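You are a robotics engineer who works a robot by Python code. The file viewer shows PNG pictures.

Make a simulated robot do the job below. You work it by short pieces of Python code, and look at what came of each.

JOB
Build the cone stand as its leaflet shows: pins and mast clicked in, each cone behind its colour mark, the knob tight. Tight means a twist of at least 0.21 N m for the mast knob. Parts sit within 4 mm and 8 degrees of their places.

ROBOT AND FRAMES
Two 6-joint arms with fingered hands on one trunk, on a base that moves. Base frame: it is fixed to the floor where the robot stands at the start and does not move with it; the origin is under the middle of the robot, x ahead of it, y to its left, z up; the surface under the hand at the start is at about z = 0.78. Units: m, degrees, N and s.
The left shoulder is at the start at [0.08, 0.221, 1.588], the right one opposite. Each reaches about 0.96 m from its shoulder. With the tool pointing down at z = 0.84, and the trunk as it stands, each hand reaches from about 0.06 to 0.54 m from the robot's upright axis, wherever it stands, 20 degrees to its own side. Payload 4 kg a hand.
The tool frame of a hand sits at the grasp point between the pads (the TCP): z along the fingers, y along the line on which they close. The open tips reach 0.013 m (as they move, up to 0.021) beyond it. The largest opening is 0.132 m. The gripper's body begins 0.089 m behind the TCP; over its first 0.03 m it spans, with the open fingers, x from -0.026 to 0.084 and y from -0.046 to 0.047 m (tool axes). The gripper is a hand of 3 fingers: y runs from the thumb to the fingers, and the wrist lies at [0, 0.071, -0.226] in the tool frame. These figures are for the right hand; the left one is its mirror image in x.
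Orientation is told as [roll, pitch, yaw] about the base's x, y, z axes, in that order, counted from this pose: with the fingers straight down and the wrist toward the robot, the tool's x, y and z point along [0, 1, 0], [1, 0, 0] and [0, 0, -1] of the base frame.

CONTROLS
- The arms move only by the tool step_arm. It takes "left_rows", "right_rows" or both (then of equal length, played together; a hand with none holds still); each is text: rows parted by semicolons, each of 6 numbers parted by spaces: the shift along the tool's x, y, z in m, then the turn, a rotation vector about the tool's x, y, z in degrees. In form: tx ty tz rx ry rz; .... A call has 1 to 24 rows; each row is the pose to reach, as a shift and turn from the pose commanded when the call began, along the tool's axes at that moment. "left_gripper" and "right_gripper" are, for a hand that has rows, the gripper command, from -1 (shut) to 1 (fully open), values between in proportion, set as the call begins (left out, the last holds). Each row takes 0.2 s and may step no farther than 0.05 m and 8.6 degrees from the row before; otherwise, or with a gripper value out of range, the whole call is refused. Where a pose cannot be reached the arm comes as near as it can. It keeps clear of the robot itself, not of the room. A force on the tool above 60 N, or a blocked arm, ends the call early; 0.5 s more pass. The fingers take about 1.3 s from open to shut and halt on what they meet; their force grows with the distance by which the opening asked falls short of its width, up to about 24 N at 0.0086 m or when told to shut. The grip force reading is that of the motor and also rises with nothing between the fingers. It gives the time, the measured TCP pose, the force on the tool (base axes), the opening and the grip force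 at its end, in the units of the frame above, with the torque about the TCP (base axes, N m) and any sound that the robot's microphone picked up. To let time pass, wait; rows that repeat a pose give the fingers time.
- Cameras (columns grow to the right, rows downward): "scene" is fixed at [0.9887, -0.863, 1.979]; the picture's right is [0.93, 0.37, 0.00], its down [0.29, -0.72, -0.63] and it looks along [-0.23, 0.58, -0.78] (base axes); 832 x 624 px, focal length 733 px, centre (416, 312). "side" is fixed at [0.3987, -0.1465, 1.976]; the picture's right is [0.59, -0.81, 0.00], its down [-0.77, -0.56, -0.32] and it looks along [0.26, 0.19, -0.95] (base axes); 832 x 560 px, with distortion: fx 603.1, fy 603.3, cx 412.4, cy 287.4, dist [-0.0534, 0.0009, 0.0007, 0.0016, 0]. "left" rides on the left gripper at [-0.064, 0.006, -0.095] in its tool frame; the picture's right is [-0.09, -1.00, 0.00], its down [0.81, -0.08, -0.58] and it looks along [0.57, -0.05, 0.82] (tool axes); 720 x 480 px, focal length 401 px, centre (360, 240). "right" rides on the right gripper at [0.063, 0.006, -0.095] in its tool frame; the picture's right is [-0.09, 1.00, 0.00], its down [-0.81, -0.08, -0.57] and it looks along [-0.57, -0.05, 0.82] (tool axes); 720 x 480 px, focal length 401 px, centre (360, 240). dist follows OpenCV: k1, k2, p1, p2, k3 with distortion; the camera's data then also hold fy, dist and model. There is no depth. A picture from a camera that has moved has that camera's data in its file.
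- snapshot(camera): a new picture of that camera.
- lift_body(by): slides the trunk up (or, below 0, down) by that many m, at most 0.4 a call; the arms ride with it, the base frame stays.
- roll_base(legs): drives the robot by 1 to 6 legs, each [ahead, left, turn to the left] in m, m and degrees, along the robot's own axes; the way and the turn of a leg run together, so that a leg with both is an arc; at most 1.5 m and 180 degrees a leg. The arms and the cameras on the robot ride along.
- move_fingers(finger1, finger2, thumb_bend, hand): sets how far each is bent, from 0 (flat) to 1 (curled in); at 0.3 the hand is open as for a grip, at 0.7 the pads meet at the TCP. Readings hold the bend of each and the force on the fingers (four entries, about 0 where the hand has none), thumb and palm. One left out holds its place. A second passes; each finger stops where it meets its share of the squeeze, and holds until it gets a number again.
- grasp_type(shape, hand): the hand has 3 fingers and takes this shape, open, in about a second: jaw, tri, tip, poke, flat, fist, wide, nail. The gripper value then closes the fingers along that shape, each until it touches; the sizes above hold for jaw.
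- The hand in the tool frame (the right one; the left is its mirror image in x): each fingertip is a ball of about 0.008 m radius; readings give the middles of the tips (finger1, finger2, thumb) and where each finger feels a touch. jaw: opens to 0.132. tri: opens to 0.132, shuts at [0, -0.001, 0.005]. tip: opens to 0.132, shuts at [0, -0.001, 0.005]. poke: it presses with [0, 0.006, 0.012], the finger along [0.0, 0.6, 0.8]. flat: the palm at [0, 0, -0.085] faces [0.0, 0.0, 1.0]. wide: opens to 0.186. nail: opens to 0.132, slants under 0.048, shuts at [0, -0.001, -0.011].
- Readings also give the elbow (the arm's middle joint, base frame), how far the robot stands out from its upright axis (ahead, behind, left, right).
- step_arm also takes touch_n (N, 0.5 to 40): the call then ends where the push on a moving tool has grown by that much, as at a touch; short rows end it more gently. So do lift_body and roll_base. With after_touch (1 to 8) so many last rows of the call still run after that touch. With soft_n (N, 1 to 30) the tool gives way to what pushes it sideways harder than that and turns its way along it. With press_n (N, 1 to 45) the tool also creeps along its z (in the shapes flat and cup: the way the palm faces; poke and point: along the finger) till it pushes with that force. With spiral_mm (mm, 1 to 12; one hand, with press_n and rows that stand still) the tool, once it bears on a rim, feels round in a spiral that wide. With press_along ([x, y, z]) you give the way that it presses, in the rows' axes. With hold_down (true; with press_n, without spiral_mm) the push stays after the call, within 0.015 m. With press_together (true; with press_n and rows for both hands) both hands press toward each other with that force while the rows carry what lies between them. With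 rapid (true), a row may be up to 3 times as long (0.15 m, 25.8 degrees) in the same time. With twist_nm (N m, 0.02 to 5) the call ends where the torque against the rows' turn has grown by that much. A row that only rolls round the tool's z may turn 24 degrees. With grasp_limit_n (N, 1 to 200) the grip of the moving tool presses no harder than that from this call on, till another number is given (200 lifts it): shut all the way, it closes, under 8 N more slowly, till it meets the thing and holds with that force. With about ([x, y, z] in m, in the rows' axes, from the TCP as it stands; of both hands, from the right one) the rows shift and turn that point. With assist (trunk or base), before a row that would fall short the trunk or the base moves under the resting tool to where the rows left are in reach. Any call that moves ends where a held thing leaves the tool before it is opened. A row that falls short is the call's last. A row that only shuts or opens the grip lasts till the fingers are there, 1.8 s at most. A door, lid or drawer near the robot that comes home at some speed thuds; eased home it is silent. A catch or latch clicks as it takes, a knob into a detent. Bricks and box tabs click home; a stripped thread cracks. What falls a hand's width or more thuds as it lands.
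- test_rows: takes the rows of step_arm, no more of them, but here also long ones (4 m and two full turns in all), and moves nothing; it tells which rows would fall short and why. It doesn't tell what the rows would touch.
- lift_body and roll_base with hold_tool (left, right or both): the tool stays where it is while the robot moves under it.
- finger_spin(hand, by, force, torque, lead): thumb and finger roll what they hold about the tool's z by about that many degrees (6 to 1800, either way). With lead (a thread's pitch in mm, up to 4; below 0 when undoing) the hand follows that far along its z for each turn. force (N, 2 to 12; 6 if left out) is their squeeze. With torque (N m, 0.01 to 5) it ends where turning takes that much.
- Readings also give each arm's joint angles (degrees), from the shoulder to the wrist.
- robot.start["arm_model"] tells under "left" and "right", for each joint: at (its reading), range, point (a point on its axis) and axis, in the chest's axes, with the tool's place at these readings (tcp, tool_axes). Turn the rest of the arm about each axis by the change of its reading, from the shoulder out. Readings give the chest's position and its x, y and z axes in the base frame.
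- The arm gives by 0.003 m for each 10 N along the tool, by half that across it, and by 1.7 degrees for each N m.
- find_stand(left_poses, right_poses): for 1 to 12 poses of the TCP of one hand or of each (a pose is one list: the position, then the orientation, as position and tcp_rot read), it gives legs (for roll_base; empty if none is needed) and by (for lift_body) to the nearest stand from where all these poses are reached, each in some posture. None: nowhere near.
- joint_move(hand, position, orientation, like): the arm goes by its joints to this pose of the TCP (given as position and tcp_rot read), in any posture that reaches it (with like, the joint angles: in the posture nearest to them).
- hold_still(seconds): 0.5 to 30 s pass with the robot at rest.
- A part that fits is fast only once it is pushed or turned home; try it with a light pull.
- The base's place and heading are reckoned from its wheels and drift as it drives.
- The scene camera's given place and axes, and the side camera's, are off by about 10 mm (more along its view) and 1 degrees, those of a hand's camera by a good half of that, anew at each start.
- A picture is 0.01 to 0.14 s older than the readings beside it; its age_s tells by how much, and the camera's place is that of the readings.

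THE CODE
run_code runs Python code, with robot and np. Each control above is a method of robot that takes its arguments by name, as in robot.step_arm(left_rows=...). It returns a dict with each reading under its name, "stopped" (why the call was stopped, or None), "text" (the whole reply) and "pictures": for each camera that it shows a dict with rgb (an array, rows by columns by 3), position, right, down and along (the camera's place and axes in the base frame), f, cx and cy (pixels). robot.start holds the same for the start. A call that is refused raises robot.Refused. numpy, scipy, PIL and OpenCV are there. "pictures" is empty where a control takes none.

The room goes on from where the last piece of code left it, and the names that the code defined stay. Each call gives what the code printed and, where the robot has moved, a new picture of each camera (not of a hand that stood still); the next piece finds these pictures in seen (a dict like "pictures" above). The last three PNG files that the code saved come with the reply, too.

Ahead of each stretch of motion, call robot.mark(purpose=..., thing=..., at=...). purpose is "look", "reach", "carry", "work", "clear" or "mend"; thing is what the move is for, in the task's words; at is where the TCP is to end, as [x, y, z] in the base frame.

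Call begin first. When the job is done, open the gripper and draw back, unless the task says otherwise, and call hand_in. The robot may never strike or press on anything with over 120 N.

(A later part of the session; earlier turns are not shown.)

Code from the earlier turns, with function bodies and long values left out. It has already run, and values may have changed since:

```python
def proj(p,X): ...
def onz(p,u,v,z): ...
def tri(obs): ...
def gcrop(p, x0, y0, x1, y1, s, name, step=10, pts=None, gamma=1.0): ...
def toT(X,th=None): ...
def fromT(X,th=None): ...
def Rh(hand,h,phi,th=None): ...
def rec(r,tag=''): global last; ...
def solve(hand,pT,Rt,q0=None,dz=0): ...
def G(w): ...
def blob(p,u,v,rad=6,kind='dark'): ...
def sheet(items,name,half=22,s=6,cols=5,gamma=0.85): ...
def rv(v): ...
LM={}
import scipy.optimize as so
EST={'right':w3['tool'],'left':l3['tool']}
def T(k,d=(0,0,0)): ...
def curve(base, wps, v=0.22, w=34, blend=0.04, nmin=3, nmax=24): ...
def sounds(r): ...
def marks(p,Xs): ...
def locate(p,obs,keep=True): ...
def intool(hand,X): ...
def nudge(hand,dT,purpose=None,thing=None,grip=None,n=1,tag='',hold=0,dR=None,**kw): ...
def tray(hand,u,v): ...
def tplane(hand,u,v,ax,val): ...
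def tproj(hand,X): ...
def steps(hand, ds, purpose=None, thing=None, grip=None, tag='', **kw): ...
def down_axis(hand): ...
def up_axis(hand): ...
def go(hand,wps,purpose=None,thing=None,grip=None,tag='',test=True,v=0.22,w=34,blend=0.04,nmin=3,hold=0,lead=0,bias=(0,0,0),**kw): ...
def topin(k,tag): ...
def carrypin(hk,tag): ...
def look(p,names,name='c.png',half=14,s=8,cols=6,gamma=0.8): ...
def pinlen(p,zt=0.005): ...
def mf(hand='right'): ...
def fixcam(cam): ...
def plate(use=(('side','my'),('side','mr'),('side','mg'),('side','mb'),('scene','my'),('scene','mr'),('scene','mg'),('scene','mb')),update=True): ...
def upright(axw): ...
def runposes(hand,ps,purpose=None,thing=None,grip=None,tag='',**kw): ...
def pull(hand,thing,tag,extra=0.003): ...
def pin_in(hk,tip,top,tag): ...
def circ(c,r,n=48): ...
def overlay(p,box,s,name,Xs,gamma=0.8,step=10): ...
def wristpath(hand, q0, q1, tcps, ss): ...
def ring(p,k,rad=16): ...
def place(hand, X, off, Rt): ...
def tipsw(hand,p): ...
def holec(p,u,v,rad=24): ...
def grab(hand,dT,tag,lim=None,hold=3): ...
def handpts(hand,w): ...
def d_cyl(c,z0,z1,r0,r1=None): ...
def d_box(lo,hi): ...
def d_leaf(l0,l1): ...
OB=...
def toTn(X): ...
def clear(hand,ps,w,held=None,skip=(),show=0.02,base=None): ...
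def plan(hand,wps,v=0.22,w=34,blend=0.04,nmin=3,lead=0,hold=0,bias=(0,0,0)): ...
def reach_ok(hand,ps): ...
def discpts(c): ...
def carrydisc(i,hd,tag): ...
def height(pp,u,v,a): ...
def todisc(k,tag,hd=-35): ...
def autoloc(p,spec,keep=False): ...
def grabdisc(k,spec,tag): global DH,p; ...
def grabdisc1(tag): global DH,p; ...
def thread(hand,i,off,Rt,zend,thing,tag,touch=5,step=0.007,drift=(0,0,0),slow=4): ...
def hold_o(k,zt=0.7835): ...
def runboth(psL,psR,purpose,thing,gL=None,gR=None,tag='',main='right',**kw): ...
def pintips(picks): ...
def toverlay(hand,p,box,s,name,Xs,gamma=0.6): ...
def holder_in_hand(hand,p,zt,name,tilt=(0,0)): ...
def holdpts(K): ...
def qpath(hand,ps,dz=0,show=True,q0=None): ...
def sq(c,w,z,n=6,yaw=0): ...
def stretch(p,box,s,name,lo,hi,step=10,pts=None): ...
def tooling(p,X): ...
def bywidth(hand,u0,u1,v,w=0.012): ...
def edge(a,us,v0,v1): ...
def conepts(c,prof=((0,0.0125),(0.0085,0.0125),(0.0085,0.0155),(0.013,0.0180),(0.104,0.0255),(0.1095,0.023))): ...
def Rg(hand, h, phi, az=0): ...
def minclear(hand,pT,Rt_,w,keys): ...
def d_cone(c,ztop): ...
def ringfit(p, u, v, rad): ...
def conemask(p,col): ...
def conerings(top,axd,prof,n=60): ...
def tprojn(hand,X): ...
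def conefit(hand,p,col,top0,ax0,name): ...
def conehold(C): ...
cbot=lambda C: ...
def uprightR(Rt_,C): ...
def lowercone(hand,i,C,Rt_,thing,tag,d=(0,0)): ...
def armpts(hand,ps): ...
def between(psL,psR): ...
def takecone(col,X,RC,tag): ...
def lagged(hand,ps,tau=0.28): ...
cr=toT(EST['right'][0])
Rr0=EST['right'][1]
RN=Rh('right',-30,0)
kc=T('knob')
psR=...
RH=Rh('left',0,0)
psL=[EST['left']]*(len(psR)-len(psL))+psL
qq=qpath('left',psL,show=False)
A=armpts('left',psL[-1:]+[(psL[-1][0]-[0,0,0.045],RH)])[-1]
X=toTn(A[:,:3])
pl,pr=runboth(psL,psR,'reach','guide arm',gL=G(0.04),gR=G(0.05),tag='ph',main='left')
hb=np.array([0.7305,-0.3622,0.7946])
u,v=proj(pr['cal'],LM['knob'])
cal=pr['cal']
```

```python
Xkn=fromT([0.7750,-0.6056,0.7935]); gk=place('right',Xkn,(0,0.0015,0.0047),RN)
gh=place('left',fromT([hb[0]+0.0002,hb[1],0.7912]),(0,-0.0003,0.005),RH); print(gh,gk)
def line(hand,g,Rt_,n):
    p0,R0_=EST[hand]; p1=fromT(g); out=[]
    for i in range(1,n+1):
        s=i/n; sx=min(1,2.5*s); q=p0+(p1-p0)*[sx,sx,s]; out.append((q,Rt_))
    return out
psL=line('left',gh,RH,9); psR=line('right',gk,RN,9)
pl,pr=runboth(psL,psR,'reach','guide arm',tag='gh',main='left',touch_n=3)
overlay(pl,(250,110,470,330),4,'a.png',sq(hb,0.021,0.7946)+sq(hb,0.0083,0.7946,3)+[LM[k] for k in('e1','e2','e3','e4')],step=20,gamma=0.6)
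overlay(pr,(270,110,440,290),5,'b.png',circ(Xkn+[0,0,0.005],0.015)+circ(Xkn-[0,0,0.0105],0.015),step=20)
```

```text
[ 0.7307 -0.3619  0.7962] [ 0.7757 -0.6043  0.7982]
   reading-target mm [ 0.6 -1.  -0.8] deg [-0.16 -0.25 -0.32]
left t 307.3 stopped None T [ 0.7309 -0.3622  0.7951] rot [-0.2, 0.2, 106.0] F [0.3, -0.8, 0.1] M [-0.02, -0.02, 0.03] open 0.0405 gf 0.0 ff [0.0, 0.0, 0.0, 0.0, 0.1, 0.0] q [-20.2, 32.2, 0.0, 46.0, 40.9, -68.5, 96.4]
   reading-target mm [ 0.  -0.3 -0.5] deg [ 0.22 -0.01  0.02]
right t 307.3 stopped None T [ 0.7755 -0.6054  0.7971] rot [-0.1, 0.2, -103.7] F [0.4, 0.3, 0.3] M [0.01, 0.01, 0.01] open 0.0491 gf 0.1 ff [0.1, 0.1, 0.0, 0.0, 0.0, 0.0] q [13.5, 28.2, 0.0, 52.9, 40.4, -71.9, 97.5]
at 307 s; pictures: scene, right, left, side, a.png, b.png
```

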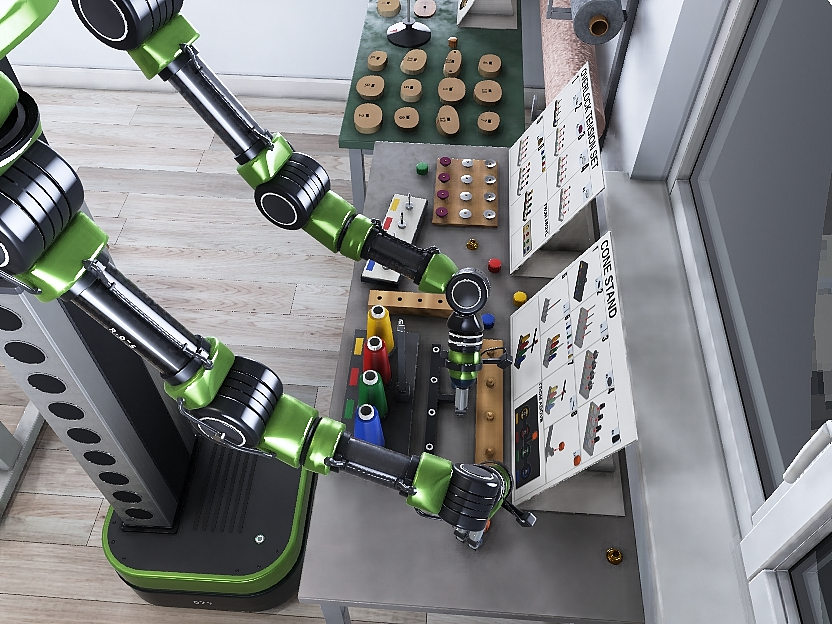

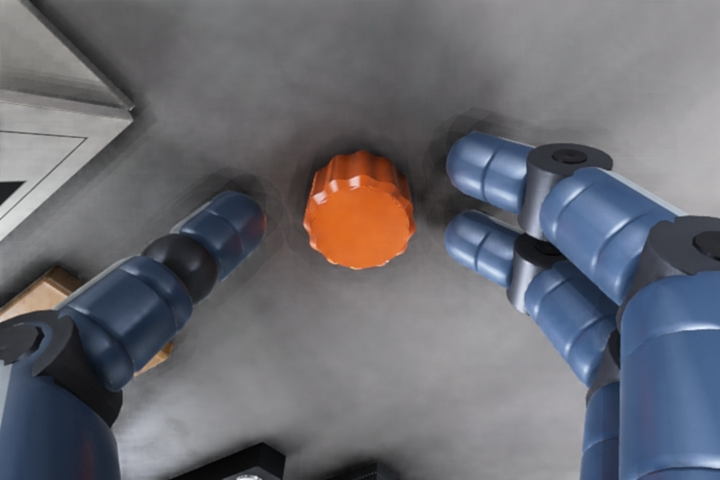

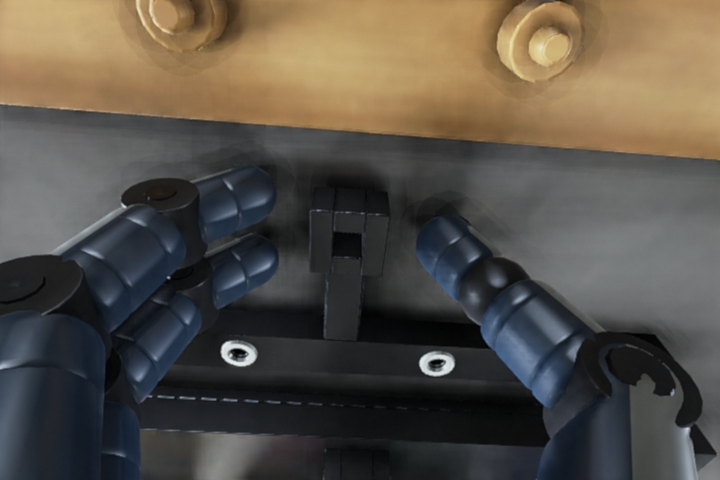

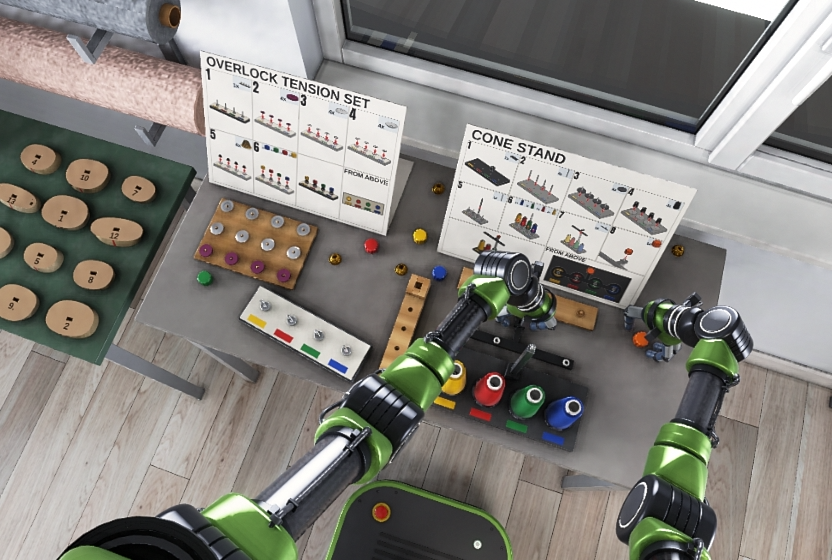

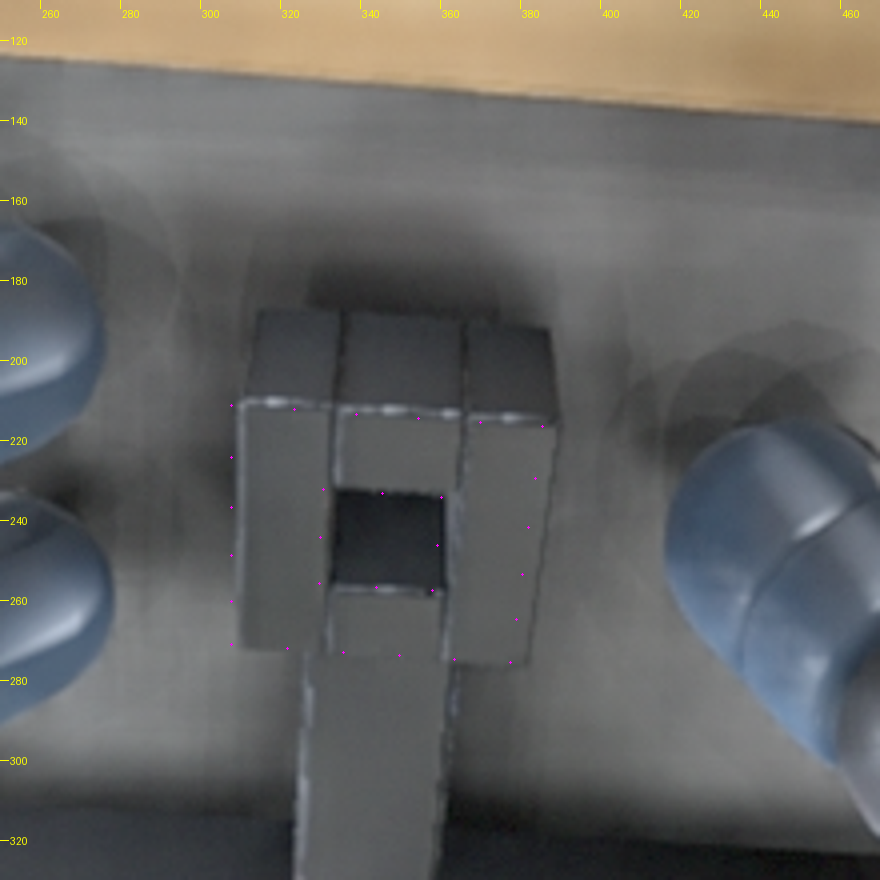

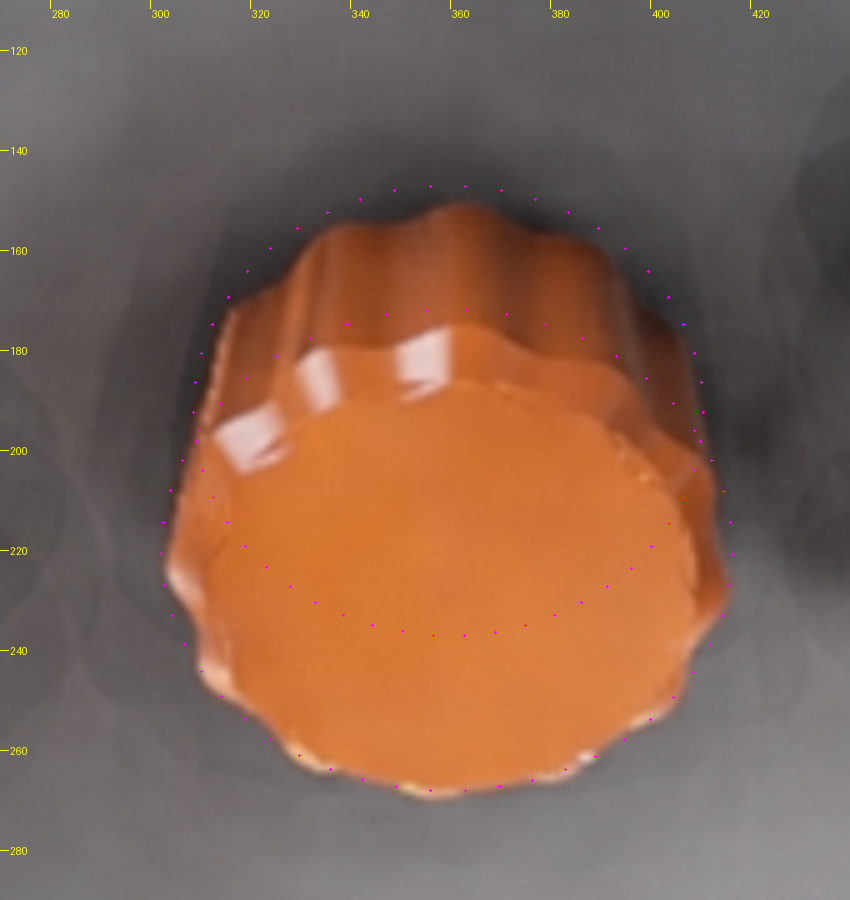

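```python
pl_before=pl; pr_before=pr
psL=[(EST['left'][0]+fromT([0,-0.0003,0]),EST['left'][1])]*5; psR=[(EST['right'][0]+fromT([-0.0004,0.0002,0.0003]),EST['right'][1])]*5
pl,pr=runboth(psL,psR,'reach','guide arm',gL=-1,gR=-1,tag='hh',main='left',grasp_limit_n=16)
print(pl['tips'],last.get('left_touch')); print(pr['tips'],last.get('right_touch'))
overlay(pl,(250,110,470,330),4,'a.png',sq(hb,0.021,0.7946)+sq(hb,0.0083,0.7946,3)+[LM[k] for k in('e1','e2','e3','e4')],step=20,gamma=0.6)
overlay(pr,(270,110,440,290),5,'b.png',circ(Xkn+[0,0,0.005],0.015)+circ(Xkn-[0,0,0.0105],0.015),step=20)
```

```text
reading-target mm [ 0.3  0.1 -0.6] deg [ 0.09 -0.   -0.06]
left t 309.2 stopped None T [ 0.731  -0.362   0.7948] rot [-0.2, 0.1, 105.9] F [0.4, 0.4, 0.0] M [0.02, 0.02, -0.01] open 0.0184 gf 15.9 ff [6.2, 8.7, 0.0, 0.1, 14.8, 0.1] q [-20.2, 32.3, 0.0, 45.8, 40.9, -68.5, 96.3]
   reading-target mm [-1.   0.6 -0.3] deg [ 0.  0. -0.]
right t 309.2 stopped None T [ 0.7739 -0.603   0.7975] rot [-0.1, 0.2, -103.7] F [-0.6, 0.5, 0.1] M [0.0, 0.01, 0.0] open 0.0229 gf 16.1 ff [7.3, 6.9, 0.1, 0.0, 13.9, 0.0] q [13.5, 27.9, 0.0, 53.3, 40.4, -72.1, 97.6]
[[-0.0122  0.0162  0.0047]
 [ 0.0118  0.016   0.0051]
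 [-0.0003 -0.0177  0.003 ]] [[-0.0103, 0.0117, 0.005], [0.0113, 0.0096, 0.0047], [0.0006, -0.0119, 0.0034]]
[[ 0.0117  0.0191  0.005 ]
 [-0.012   0.0186  0.0049]
 [ 0.0001 -0.0181  0.0029]] [[0.0088, 0.0146, 0.0048], [-0.0078, 0.0149, 0.0054], [-0.0004, -0.0124, 0.0032]]
at 309 s; pictures: scene, right, left, side, a.png, b.png
```

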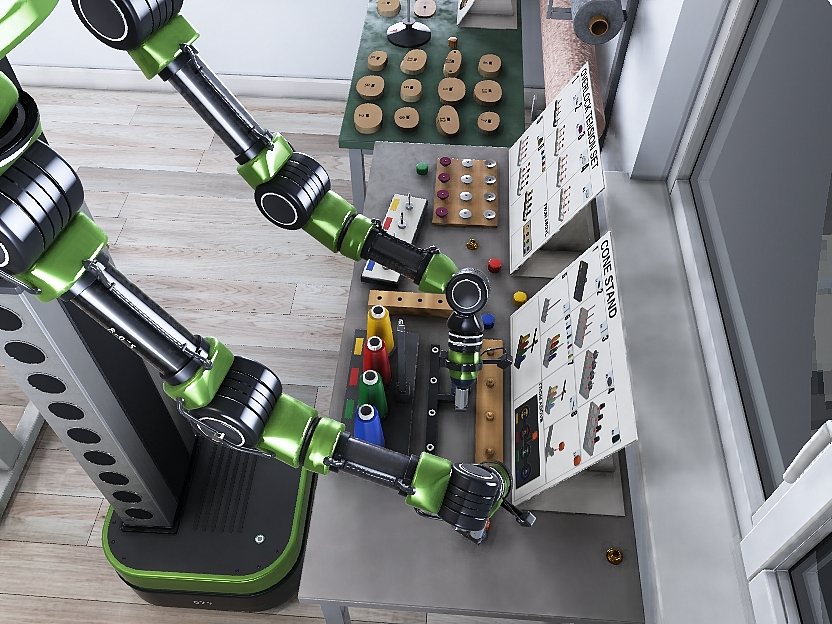

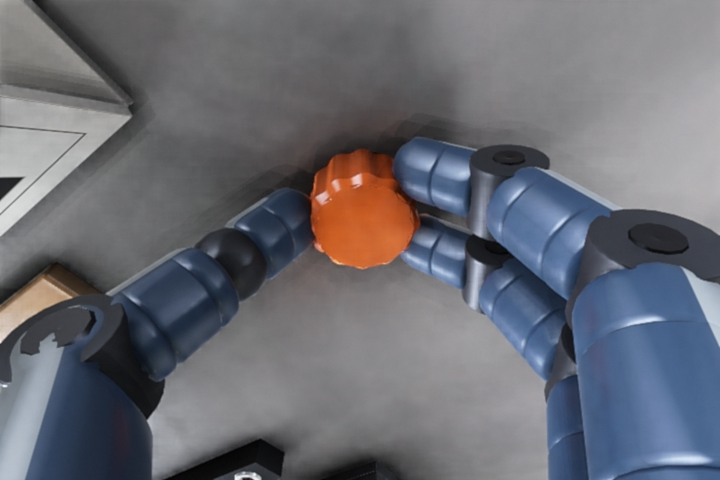

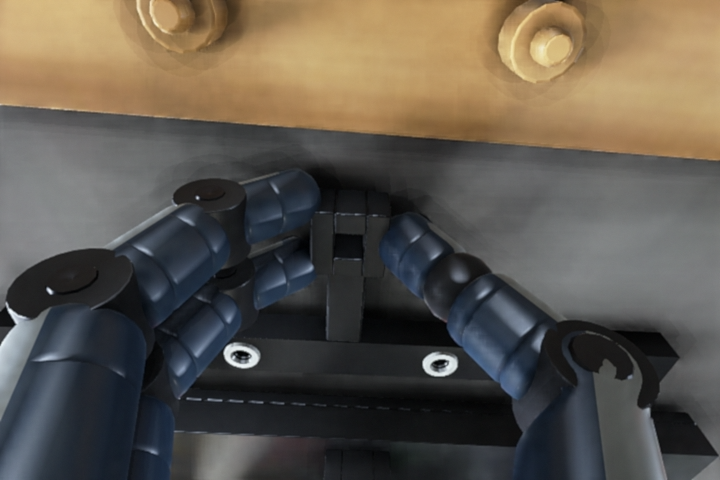

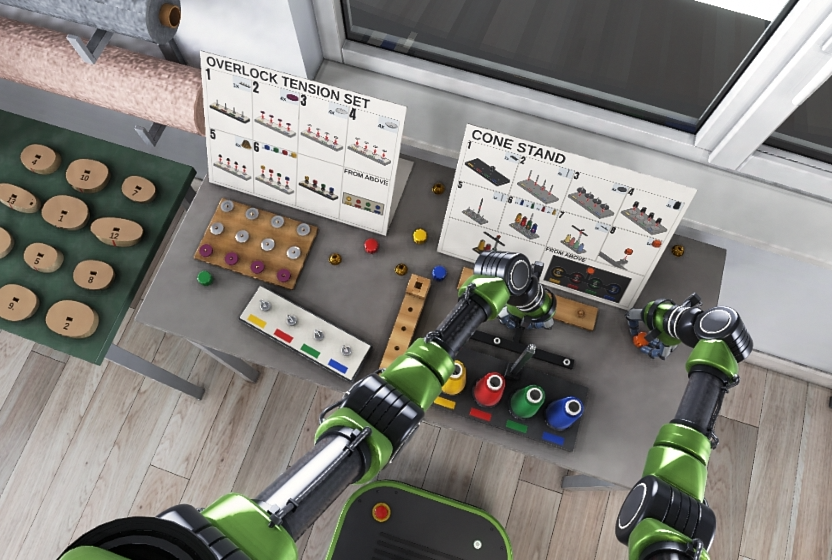

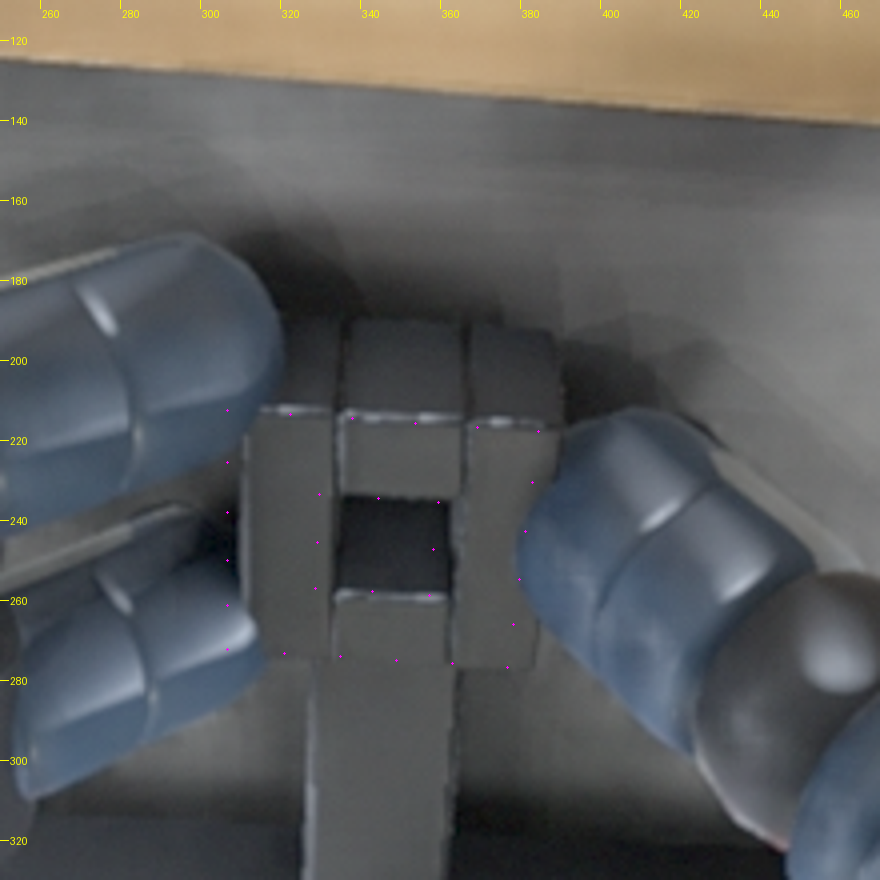

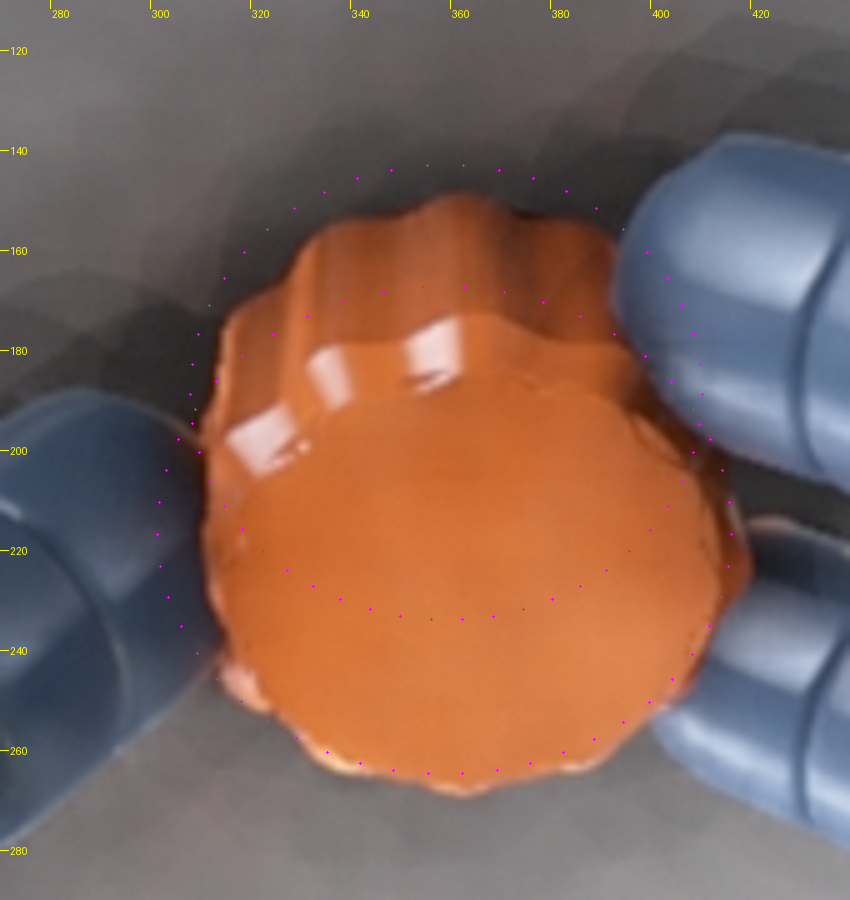

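```python
s1=fixcam('scene'); s2=fixcam('side'); Xt=fromT([0.6216,-0.372,1.034])
sheet([('scene',s1,*proj(s1,Xt)),('side',s2,*proj(s2,Xt))],'a.png',half=14,s=16,cols=2)
pl_grip=pl
GP={'hole':tplane('left',348.6,246.8,2,intool('left',fromT(hb))[2])}; print(GP)
for k,uv in(('e2',(241.3,355.3)),('e3',(440,364.5))):
    uv=blob(pl,*uv,24,'ring'); GP[k]=tplane('left',*uv,2,intool('left',LM[k])[2]); print(k,uv,GP[k],intool('left',LM[k]))
heldG=np.array([[*intool('left',fromT([0.6785,l_,0.788])),0.011] for l_ in np.linspace(-0.475,-0.25,12)]+[[*intool('left',fromT([a_,-0.362,0.788])),0.008] for a_ in(0.70,0.715,0.73)])
cl=toT(EST['left'][0]); RL0=EST['left'][1]
HB=GP['hole']+[0,0,0.0116]   # centre of the hub's underside
g=place('left',Xt+[0,0,0.010],HB,RH); print(g)
up=[(EST['left'][0]+[0,0,dz],RL0) for dz in(0.004,0.012,0.024,0.04)]
rest=curve(up[-1],[([cl[0]-0.002,cl[1],1.085],RH),([g[0],g[1],1.085],RH),(g,RH)],v=0.14,w=34,blend=[0.045,0.016],nmax=20)
psL=up+rest; clear('left',psL,0.02,held=heldG,skip=('guide','hub','table'),show=0.05); clear('left',lagged('left',psL),0.02,held=heldG,skip=('guide','hub','table'),show=0.05); qq=qpath('left',psL); between(psL,[EST['right']])
```

```text
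{'hole': array([ 0.0008, -0.0008,  0.0008])}
e2 (241.35389448934006, 355.98729755920397) [0.0539 0.0344 0.0018] [0.0529 0.0363 0.0018]
e3 (439.8101615962835, 364.6968604866399) [ 0.0522 -0.0377  0.0019] [ 0.0524 -0.0356  0.0019]
[ 0.6224 -0.3712  1.0564]
clearance mm (row): {'plate': (np.float64(25.5), np.float64(0.2)), 'sock': (np.float64(32.5), np.float64(2.0)), 'board': (np.float64(10.7), np.float64(0.2)), 'mast': (np.float64(6.0), np.float64(21.0))}
clearance mm (row): {'plate': (np.float64(25.5), np.float64(0.2)), 'sock': (np.float64(32.7), np.float64(3.0)), 'board': (np.float64(10.7), np.float64(0.2)), 'mast': (np.float64(6.7), np.float64(25.0))}
1 [ 0.731 -0.363  0.799] [-20.  33.  45.  41. -68.  96.] 0.0
2 [ 0.731 -0.363  0.807] [-20.  32.  47.  41. -70.  97.] 0.0
3 [ 0.731 -0.363  0.819] [-20.  32.  51.  40. -72.  99.] 0.0
4 [ 0.731 -0.363  0.835] [-20.  31.  55.  39. -74. 101.] 0.0
5 [ 0.731 -0.363  0.847] [-20.  30.  57.  39. -76. 103.] 0.0
6 [ 0.731 -0.363  0.861] [-20.  30.  60.  39. -78. 105.] 0.0
7 [ 0.731 -0.363  0.879] [-20.  30.  64.  38. -81. 107.] 0.0
8 [ 0.731 -0.363  0.9  ] [-20.  30.  68.  38. -83. 109.] 0.0
9 [ 0.731 -0.363  0.923] [-20.  30.  71.  38. -86. 111.] 0.0
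10 [ 0.73  -0.363  0.948] [-20.  30.  75.  38. -90. 114.] 0.0
11 [ 0.73  -0.363  0.975] [-20.  31.  78.  38. -93. 116.] 0.0
12 [ 0.73  -0.363  1.003] [-20.  32.  81.  38. -96. 119.] 0.0
13 [ 0.73  -0.363  1.031] [-20.  34.  83.  38. -99. 121.] 0.0
14 [ 0.727 -0.363  1.058] [ -20.   35.   86.   38. -102.  124.] 0.0
15 [ 0.711 -0.364  1.079] [ -21.   34.   91.   39. -105.  127.] 0.0
16 [ 0.687 -0.366  1.085] [ -22.   32.   96.   39. -107.  130.] 0.0
17 [ 0.664 -0.368  1.085] [ -23.   29.  101.   39. -108.  132.] 0.0
18 [ 0.643 -0.369  1.085] [ -24.   27.  105.   39. -109.  134.] 0.0
19 [ 0.627 -0.371  1.081] [ -25.   25.  108.   38. -109.  135.] 0.0
20 [ 0.622 -0.371  1.068] [ -25.   23.  108.   38. -107.  134.] 0.0
21 [ 0.622 -0.371  1.056] [ -25.   22.  107.   38. -106.  133.] 0.0
arm gap mm [133, 134, 135, 138, 138, 137, 137, 140, 145, 154, 163, 174, 178, 182, 181, 175, 166, 160, 152, 148, 146]
at 309 s; pictures: a.png
```

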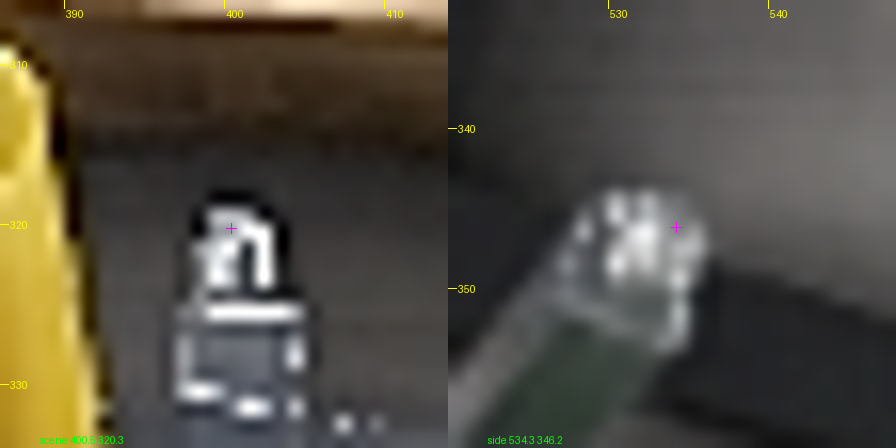

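```python
if reach_ok('left',psL):
    pl=runposes('left',psL,'carry','guide arm',tag='ogd'); del OB['guide'],OB['hub']
    im=gcrop(pl,260,110,440,300,5,'a.png',step=10,gamma=0.7)
```

```text
reading-target mm [ 1.3 -0.9  0.6] deg [-0.26  0.03  0.12]
left t 314.0 stopped None T [ 0.6234 -0.3715  1.0568] rot [0.0, 0.3, 106.4] F [0.0, 0.1, 0.2] M [0.03, 0.0, 0.01] open 0.0182 gf 16.0 ff [7.0, 8.7, 0.0, 0.0, 15.9, 0.0] q [-25.5, 21.8, 0.0, 108.2, 37.7, -106.4, 133.4]
at 314 s; pictures: scene, left, side, a.png
```

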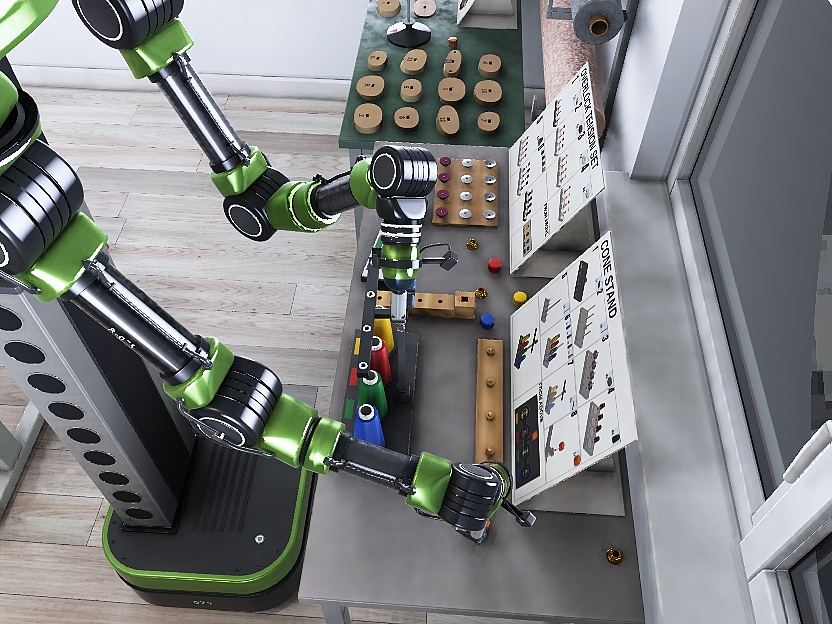

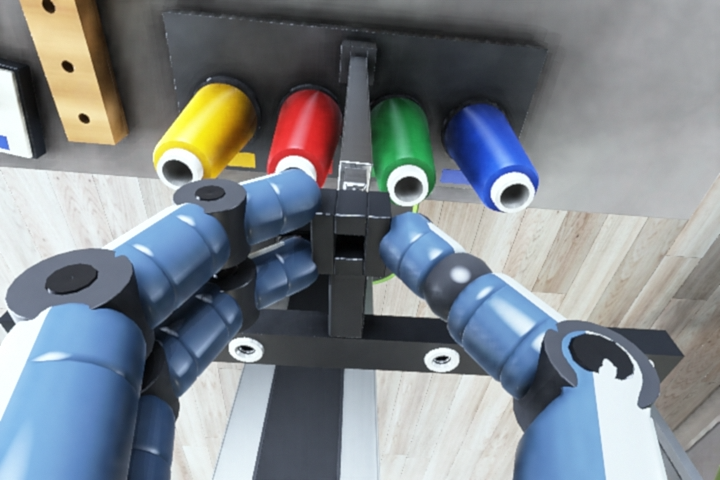

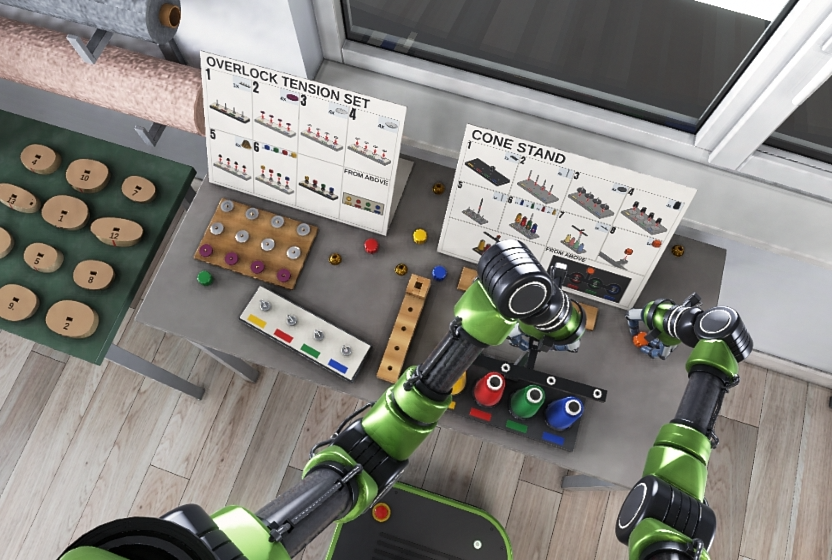

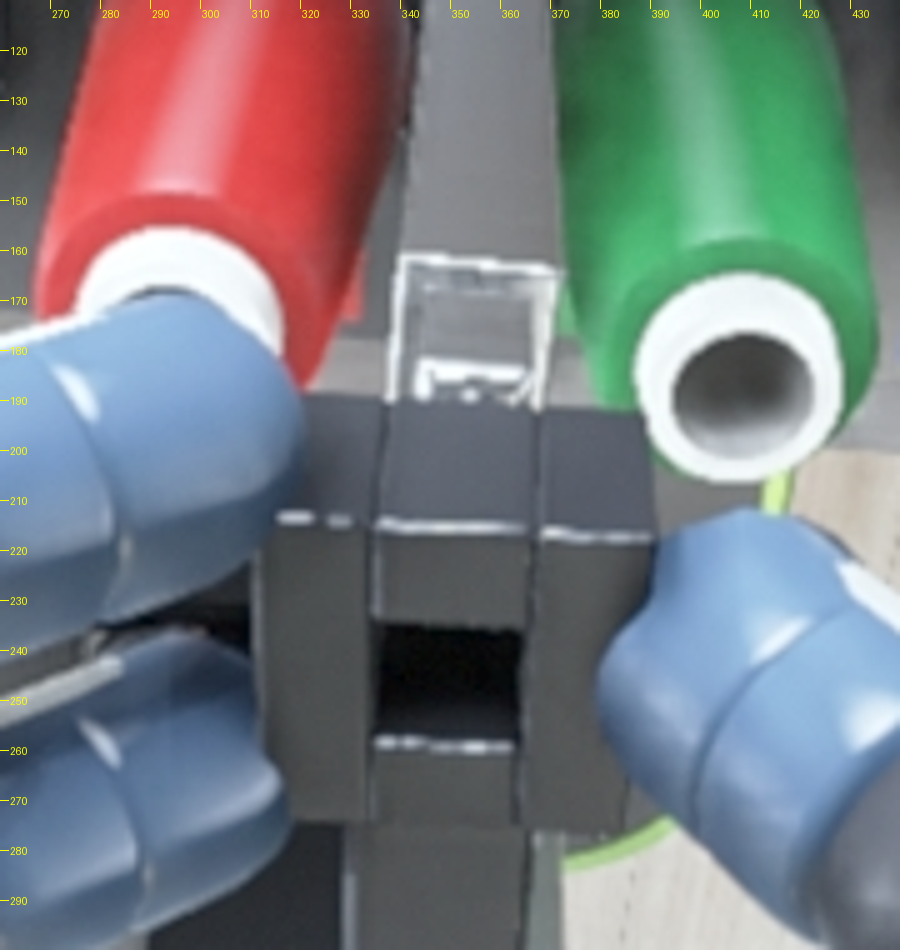

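```python
gcrop(pl,325,145,385,205,15,'a.png',step=5,gamma=1.5)
cal=pl['cal']
Xs=sq(T('sock'),0.026,0.8283)+sum([circ(LM['h'+i]+[0,0,0.1155],0.0125,24) for i in '1234'],[])
overlay(pl,(140,0,560,230),2.8,'b.png',Xs,step=20,gamma=0.7)
for z in(1.011,1.013,1.015):
    A_,B_=toT(onz(cal,339,161.2,z)),toT(onz(cal,371.5,163.6,z)); print(z,(A_+B_)/2-[0.006,0,0],np.linalg.norm(A_-B_),np.degrees(np.arctan2(-(A_-B_)[0],(A_-B_)[1])))
# pose of the guide arm in the hand: rigid fit to the grip picture
def hubpts(p,corners):
    return corners
obs0={'hole':(348.6,246.8),'fl':(334.7,212.6),'fr':(365.5,214.6),'e2':blob(pl_grip,241.3,355.3,24,'ring'),'e3':blob(pl_grip,440,364.5,24,'ring')}
obs1={'hole':(349.6,246.8),'fl':(335.0,214.3),'fr':(366.3,216.3),'e2':blob(pl,245,349.5,24,'ring'),'e3':blob(pl,441,359.5,24,'ring')}
P0={k:tplane('left',*uv,2,0.0008 if k[0]!='e' else 0.0018) for k,uv in obs0.items()}; cg=np.array([0,0,0.0045])
def f(x): return np.r_[np.concatenate([(tproj('left',cg+x[:3]+rv(x[3:])@(P0[k]-cg))-obs1[k])/(0.3 if k[0]=='e' else 0.7) for k in P0]),x[:3]/0.0005]
s=so.least_squares(f,np.zeros(6),x_scale=[1e-3]*3+[1e-2]*3); print(s.x[:3]*1000,np.degrees(s.x[3:]),np.round(s.fun,1))
tf=lambda X:cg+s.x[:3]+rv(s.x[3:])@(X-cg)
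axG=rv(s.x[3:])@(pl_grip['tool'][1].T@np.array([0,0,-1.])); HT=tf(P0['hole']); HB=HT+0.0116*axG; bar=tf(P0['e2'])-tf(P0['e3'])
tp,Rt_=EST['left']; b_=toT(Rt_@bar); print('hub underside',toT(tp+Rt_@HB),'lean',np.degrees(toT(Rt_@-axG)[:2]),'bar yaw',np.degrees(np.arctan2(-b_[0],b_[1])))
```

```text
1.011 [ 0.6218 -0.3734  1.011 ] 0.012002972030519789 0.4088979386285461
1.013 [ 0.6227 -0.3734  1.013 ] 0.011827140354321405 0.40889793862781715
1.015 [ 0.6236 -0.3733  1.015 ] 0.011651308678123024 0.40889793862870394
[ 0.5704 -0.3424  0.3627] [ 1.0759 -0.5433 -0.5683] [-0.2  1.4  0.4 -0.4 -0.5 -0.4 -0.8 -0.3  0.8 -0.2  1.1 -0.7  0.7]
hub underside [ 0.6218 -0.3731  1.044 ] lean [-0.2692  1.2586] bar yaw 2.1043641188275144
at 314 s; pictures: a.png, b.png
```

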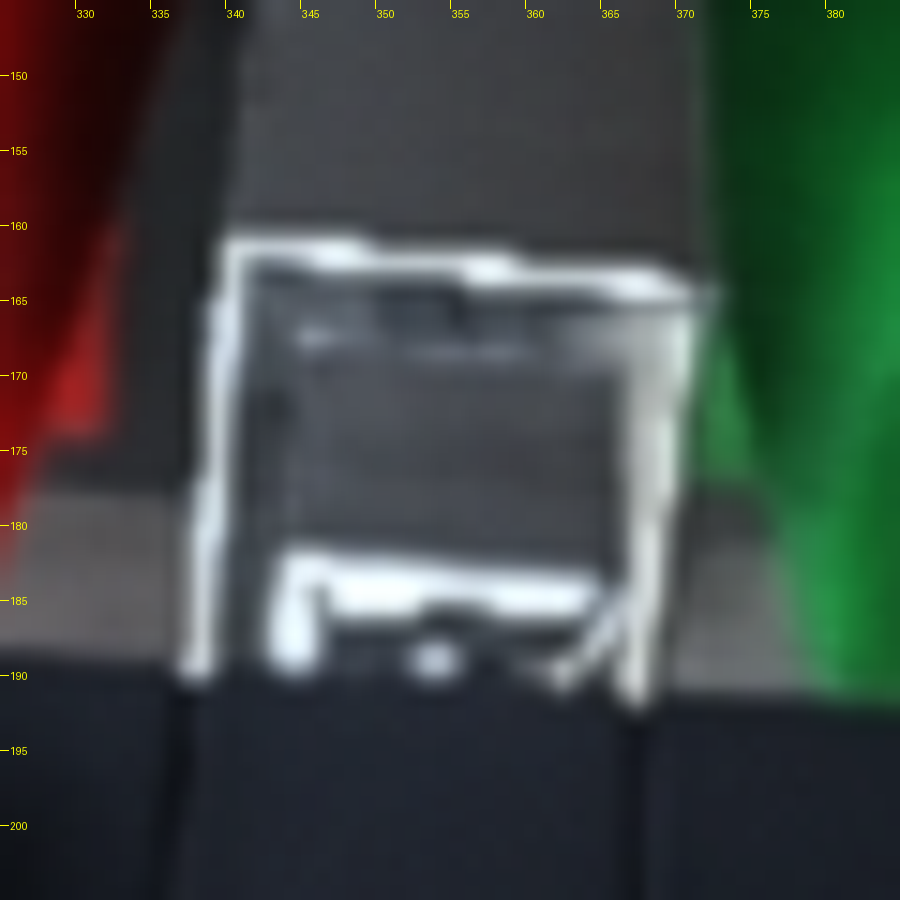

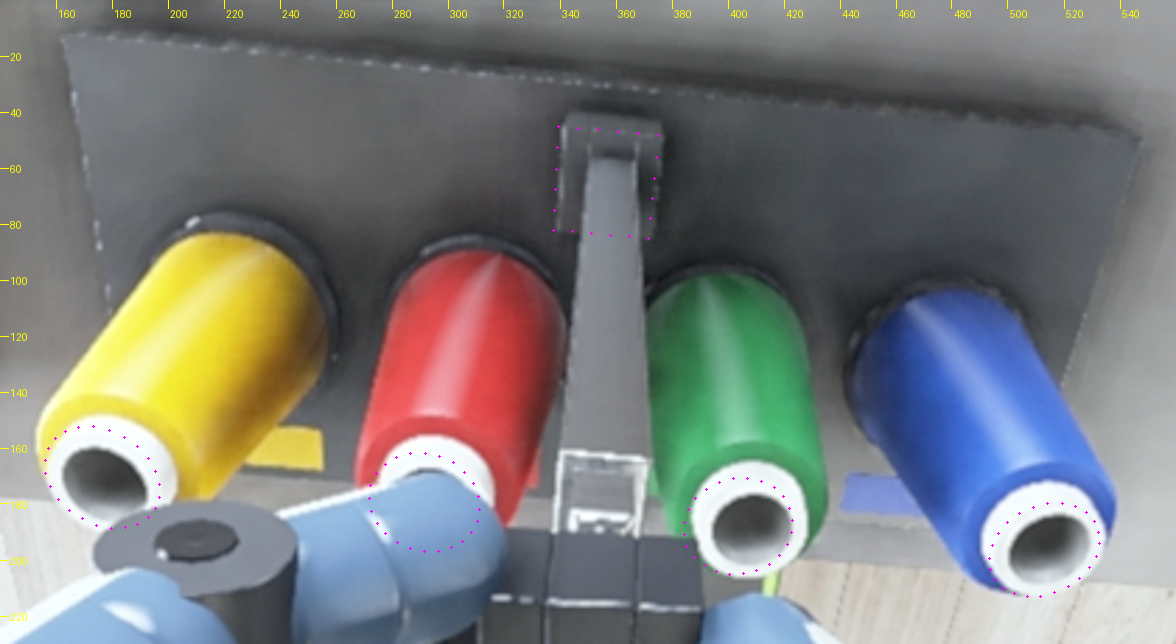

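```python
s1=fixcam('scene'); s2=fixcam('side')
E={}
for k,a_,b_,c_ in(('e2',(370.7,293.5),(505,367),obs1['e2']),('e3',(367,329.5),(551,380),obs1['e3']),('e4',(363,367),(598,393),None)):
    ua=blob(s1,*blob(s1,*a_,7,'ring'),7,'ring'); ub=blob(s2,*blob(s2,*b_,7,'ring'),7,'ring')
    X=tri([(s1,*ua),(s2,*ub)]); X=X[0] if isinstance(X,tuple) else X; E[k]=toT(X); print(k,np.round(ua,1),np.round(ub,1),E[k], None if c_ is None else toT(onz(cal,*c_,E[k][2])))
d=E['e2']-E['e4']; print('yaw',np.degrees(np.arctan2(-d[0],d[1])),'left end up deg',np.degrees(np.arctan2(d[2],d[1])))
```

```text
e2 [371.2 294.3] [505.7 367.8] [ 0.5698 -0.3362  1.0526] [ 0.5673 -0.3381  1.0526]
e3 [366.4 328.4] [551.2 380.6] [ 0.5712 -0.4083  1.055 ] [ 0.5708 -0.4102  1.055 ]
e4 [363.3 365.6] [597.5 393.6] [ 0.5742 -0.4804  1.0557] None
yaw 1.7599860504734413 left end up deg -1.235366024268974
at 314 s; pictures: none, as the robot has not moved
```

```python
tp,Rt_=EST['left']
RG3=rv(np.radians([0,0,-2.2]))@rv(upright(Rt_@-axG))@Rt_
mt=np.array([0.6222,-0.3734])
ps=[(fromT([mt[0],mt[1],z])-RG3@HB,RG3) for z in(1.043,1.0405,1.0375)]
pl=runposes('left',ps,'carry','guide arm',tag='og2',touch_n=3)
cal=pl['cal']; gcrop(pl,315,150,395,230,11,'a.png',step=5,gamma=1.2)
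print('hub underside',toT(EST['left'][0]+EST['left'][1]@HB))
```

```text
reading-target mm [-0.   0.3 -0.2] deg [ 0.2  -0.05  0.02]
left t 315.1 stopped None T [ 0.6237 -0.3711  1.0492] rot [0.3, -1.3, 104.2] F [0.5, 0.5, -0.9] M [0.04, 0.02, 0.0] open 0.0182 gf 16.0 ff [6.9, 8.8, 0.1, 0.0, 15.9, 0.0] q [-26.1, 22.2, 0.0, 106.6, 37.2, -107.2, 131.3]
hub underside [ 0.6222 -0.3732  1.0373]
at 315 s; pictures: scene, left, side, a.png
```

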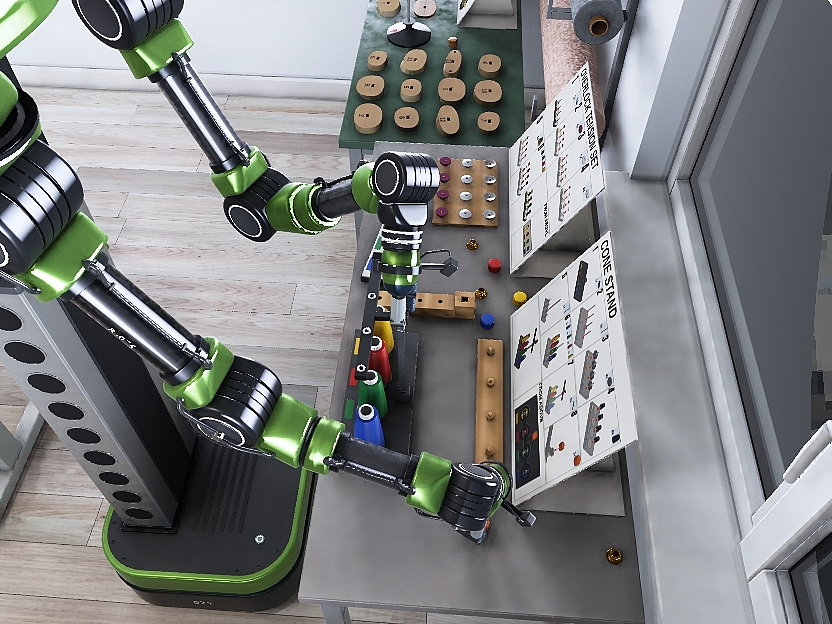

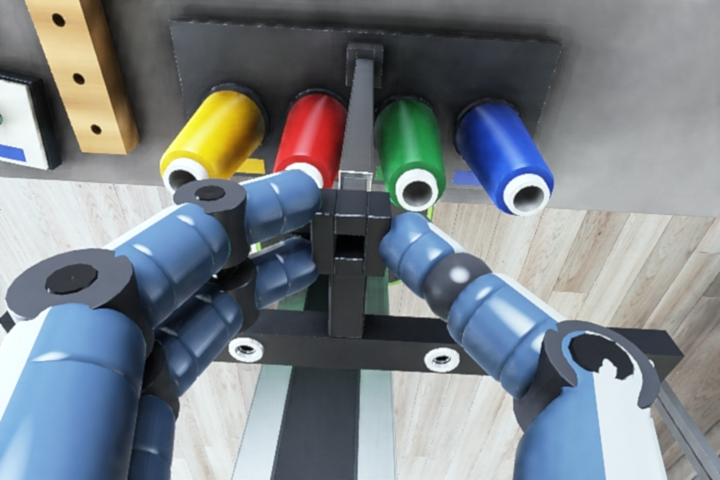

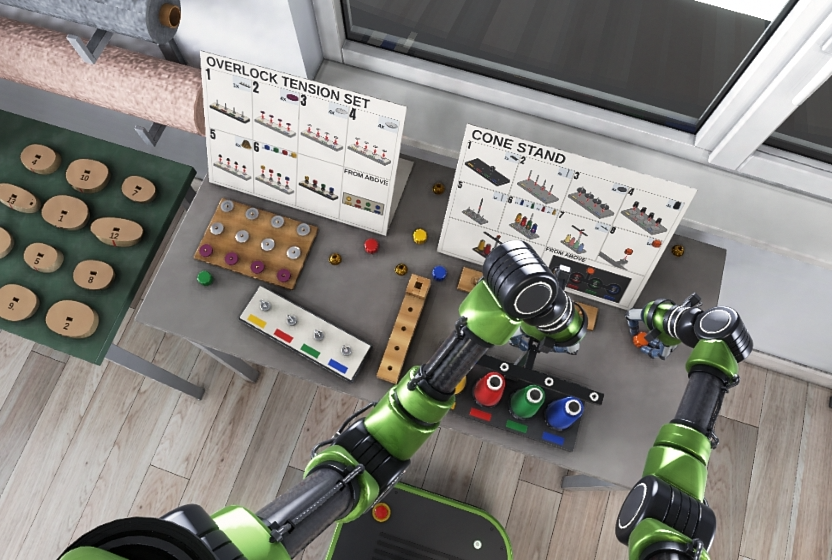

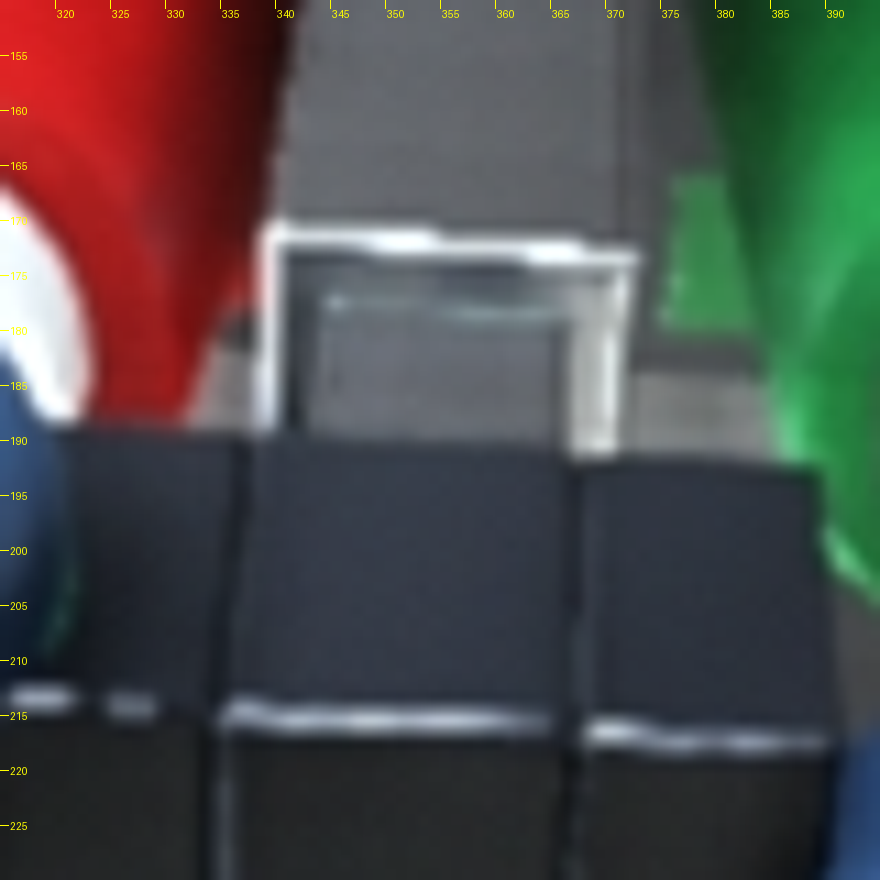

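```python
for z in(1.011,1.012,1.013):
    A_,B_=toT(onz(cal,338.4,170.6,z)),toT(onz(cal,372.7,173.1,z)); print(z,(A_+B_)/2-[0.006,0,0],np.linalg.norm(A_-B_))
A_,B_=toT(onz(cal,338.4,170.6,1.012)),toT(onz(cal,372.7,173.1,1.012)); mt=((A_+B_)/2-[0.006,0,0])[:2]
RG3=rv(np.radians([0,0,-0.7]))@EST['left'][1]
ps=[(fromT([mt[0],mt[1],z])-RG3@HB,RG3) for z in(1.0365,1.034,1.031,1.028,1.0255,1.023,1.0205,1.018,1.0155,1.013,1.011,1.009)]
print(toT(ps[0][0]-EST['left'][0])*1000)
pl=runposes('left',ps,'carry','guide arm',tag='tgd',touch_n=4)
gcrop(pl,290,150,420,300,6,'a.png',step=10,gamma=0.8)
print('hub underside',toT(EST['left'][0]+EST['left'][1]@HB))
```

```text
1.011 [ 0.6215 -0.3733  1.011 ] 0.012227953503532625
1.012 [ 0.622  -0.3733  1.012 ] 0.012133627375598529
1.013 [ 0.6225 -0.3733  1.013 ] 0.012039301247664324
[-0.2018 -0.1427 -0.8453]
left t 318.1 stopped stopped in row 12 (left hand): the force on the tool changed by as much as was asked; the commanded pose now lies on the row's line, as far along as the tool got T [ 0.6236 -0.372   1.0274] rot [0.4, -1.2, 103.6] F [0.0, -0.1, 1.1] M [0.0, 0.0, -0.02] open 0.0183 gf 16.6 ff [5.7, 9.5, 0.0, 0.1, 15.4, 0.0] q [-26.0, 20.4, 0.0, 104.8, 36.8, -104.8, 128.8]
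  >> stopped in row 12 (left hand): the force on the tool changed by as much as was asked; the commanded pose now lies on the row's line, as far along as the tool got
hub underside [ 0.6214 -0.3728  1.0149]
at 318 s; pictures: scene, left, side, a.png
```

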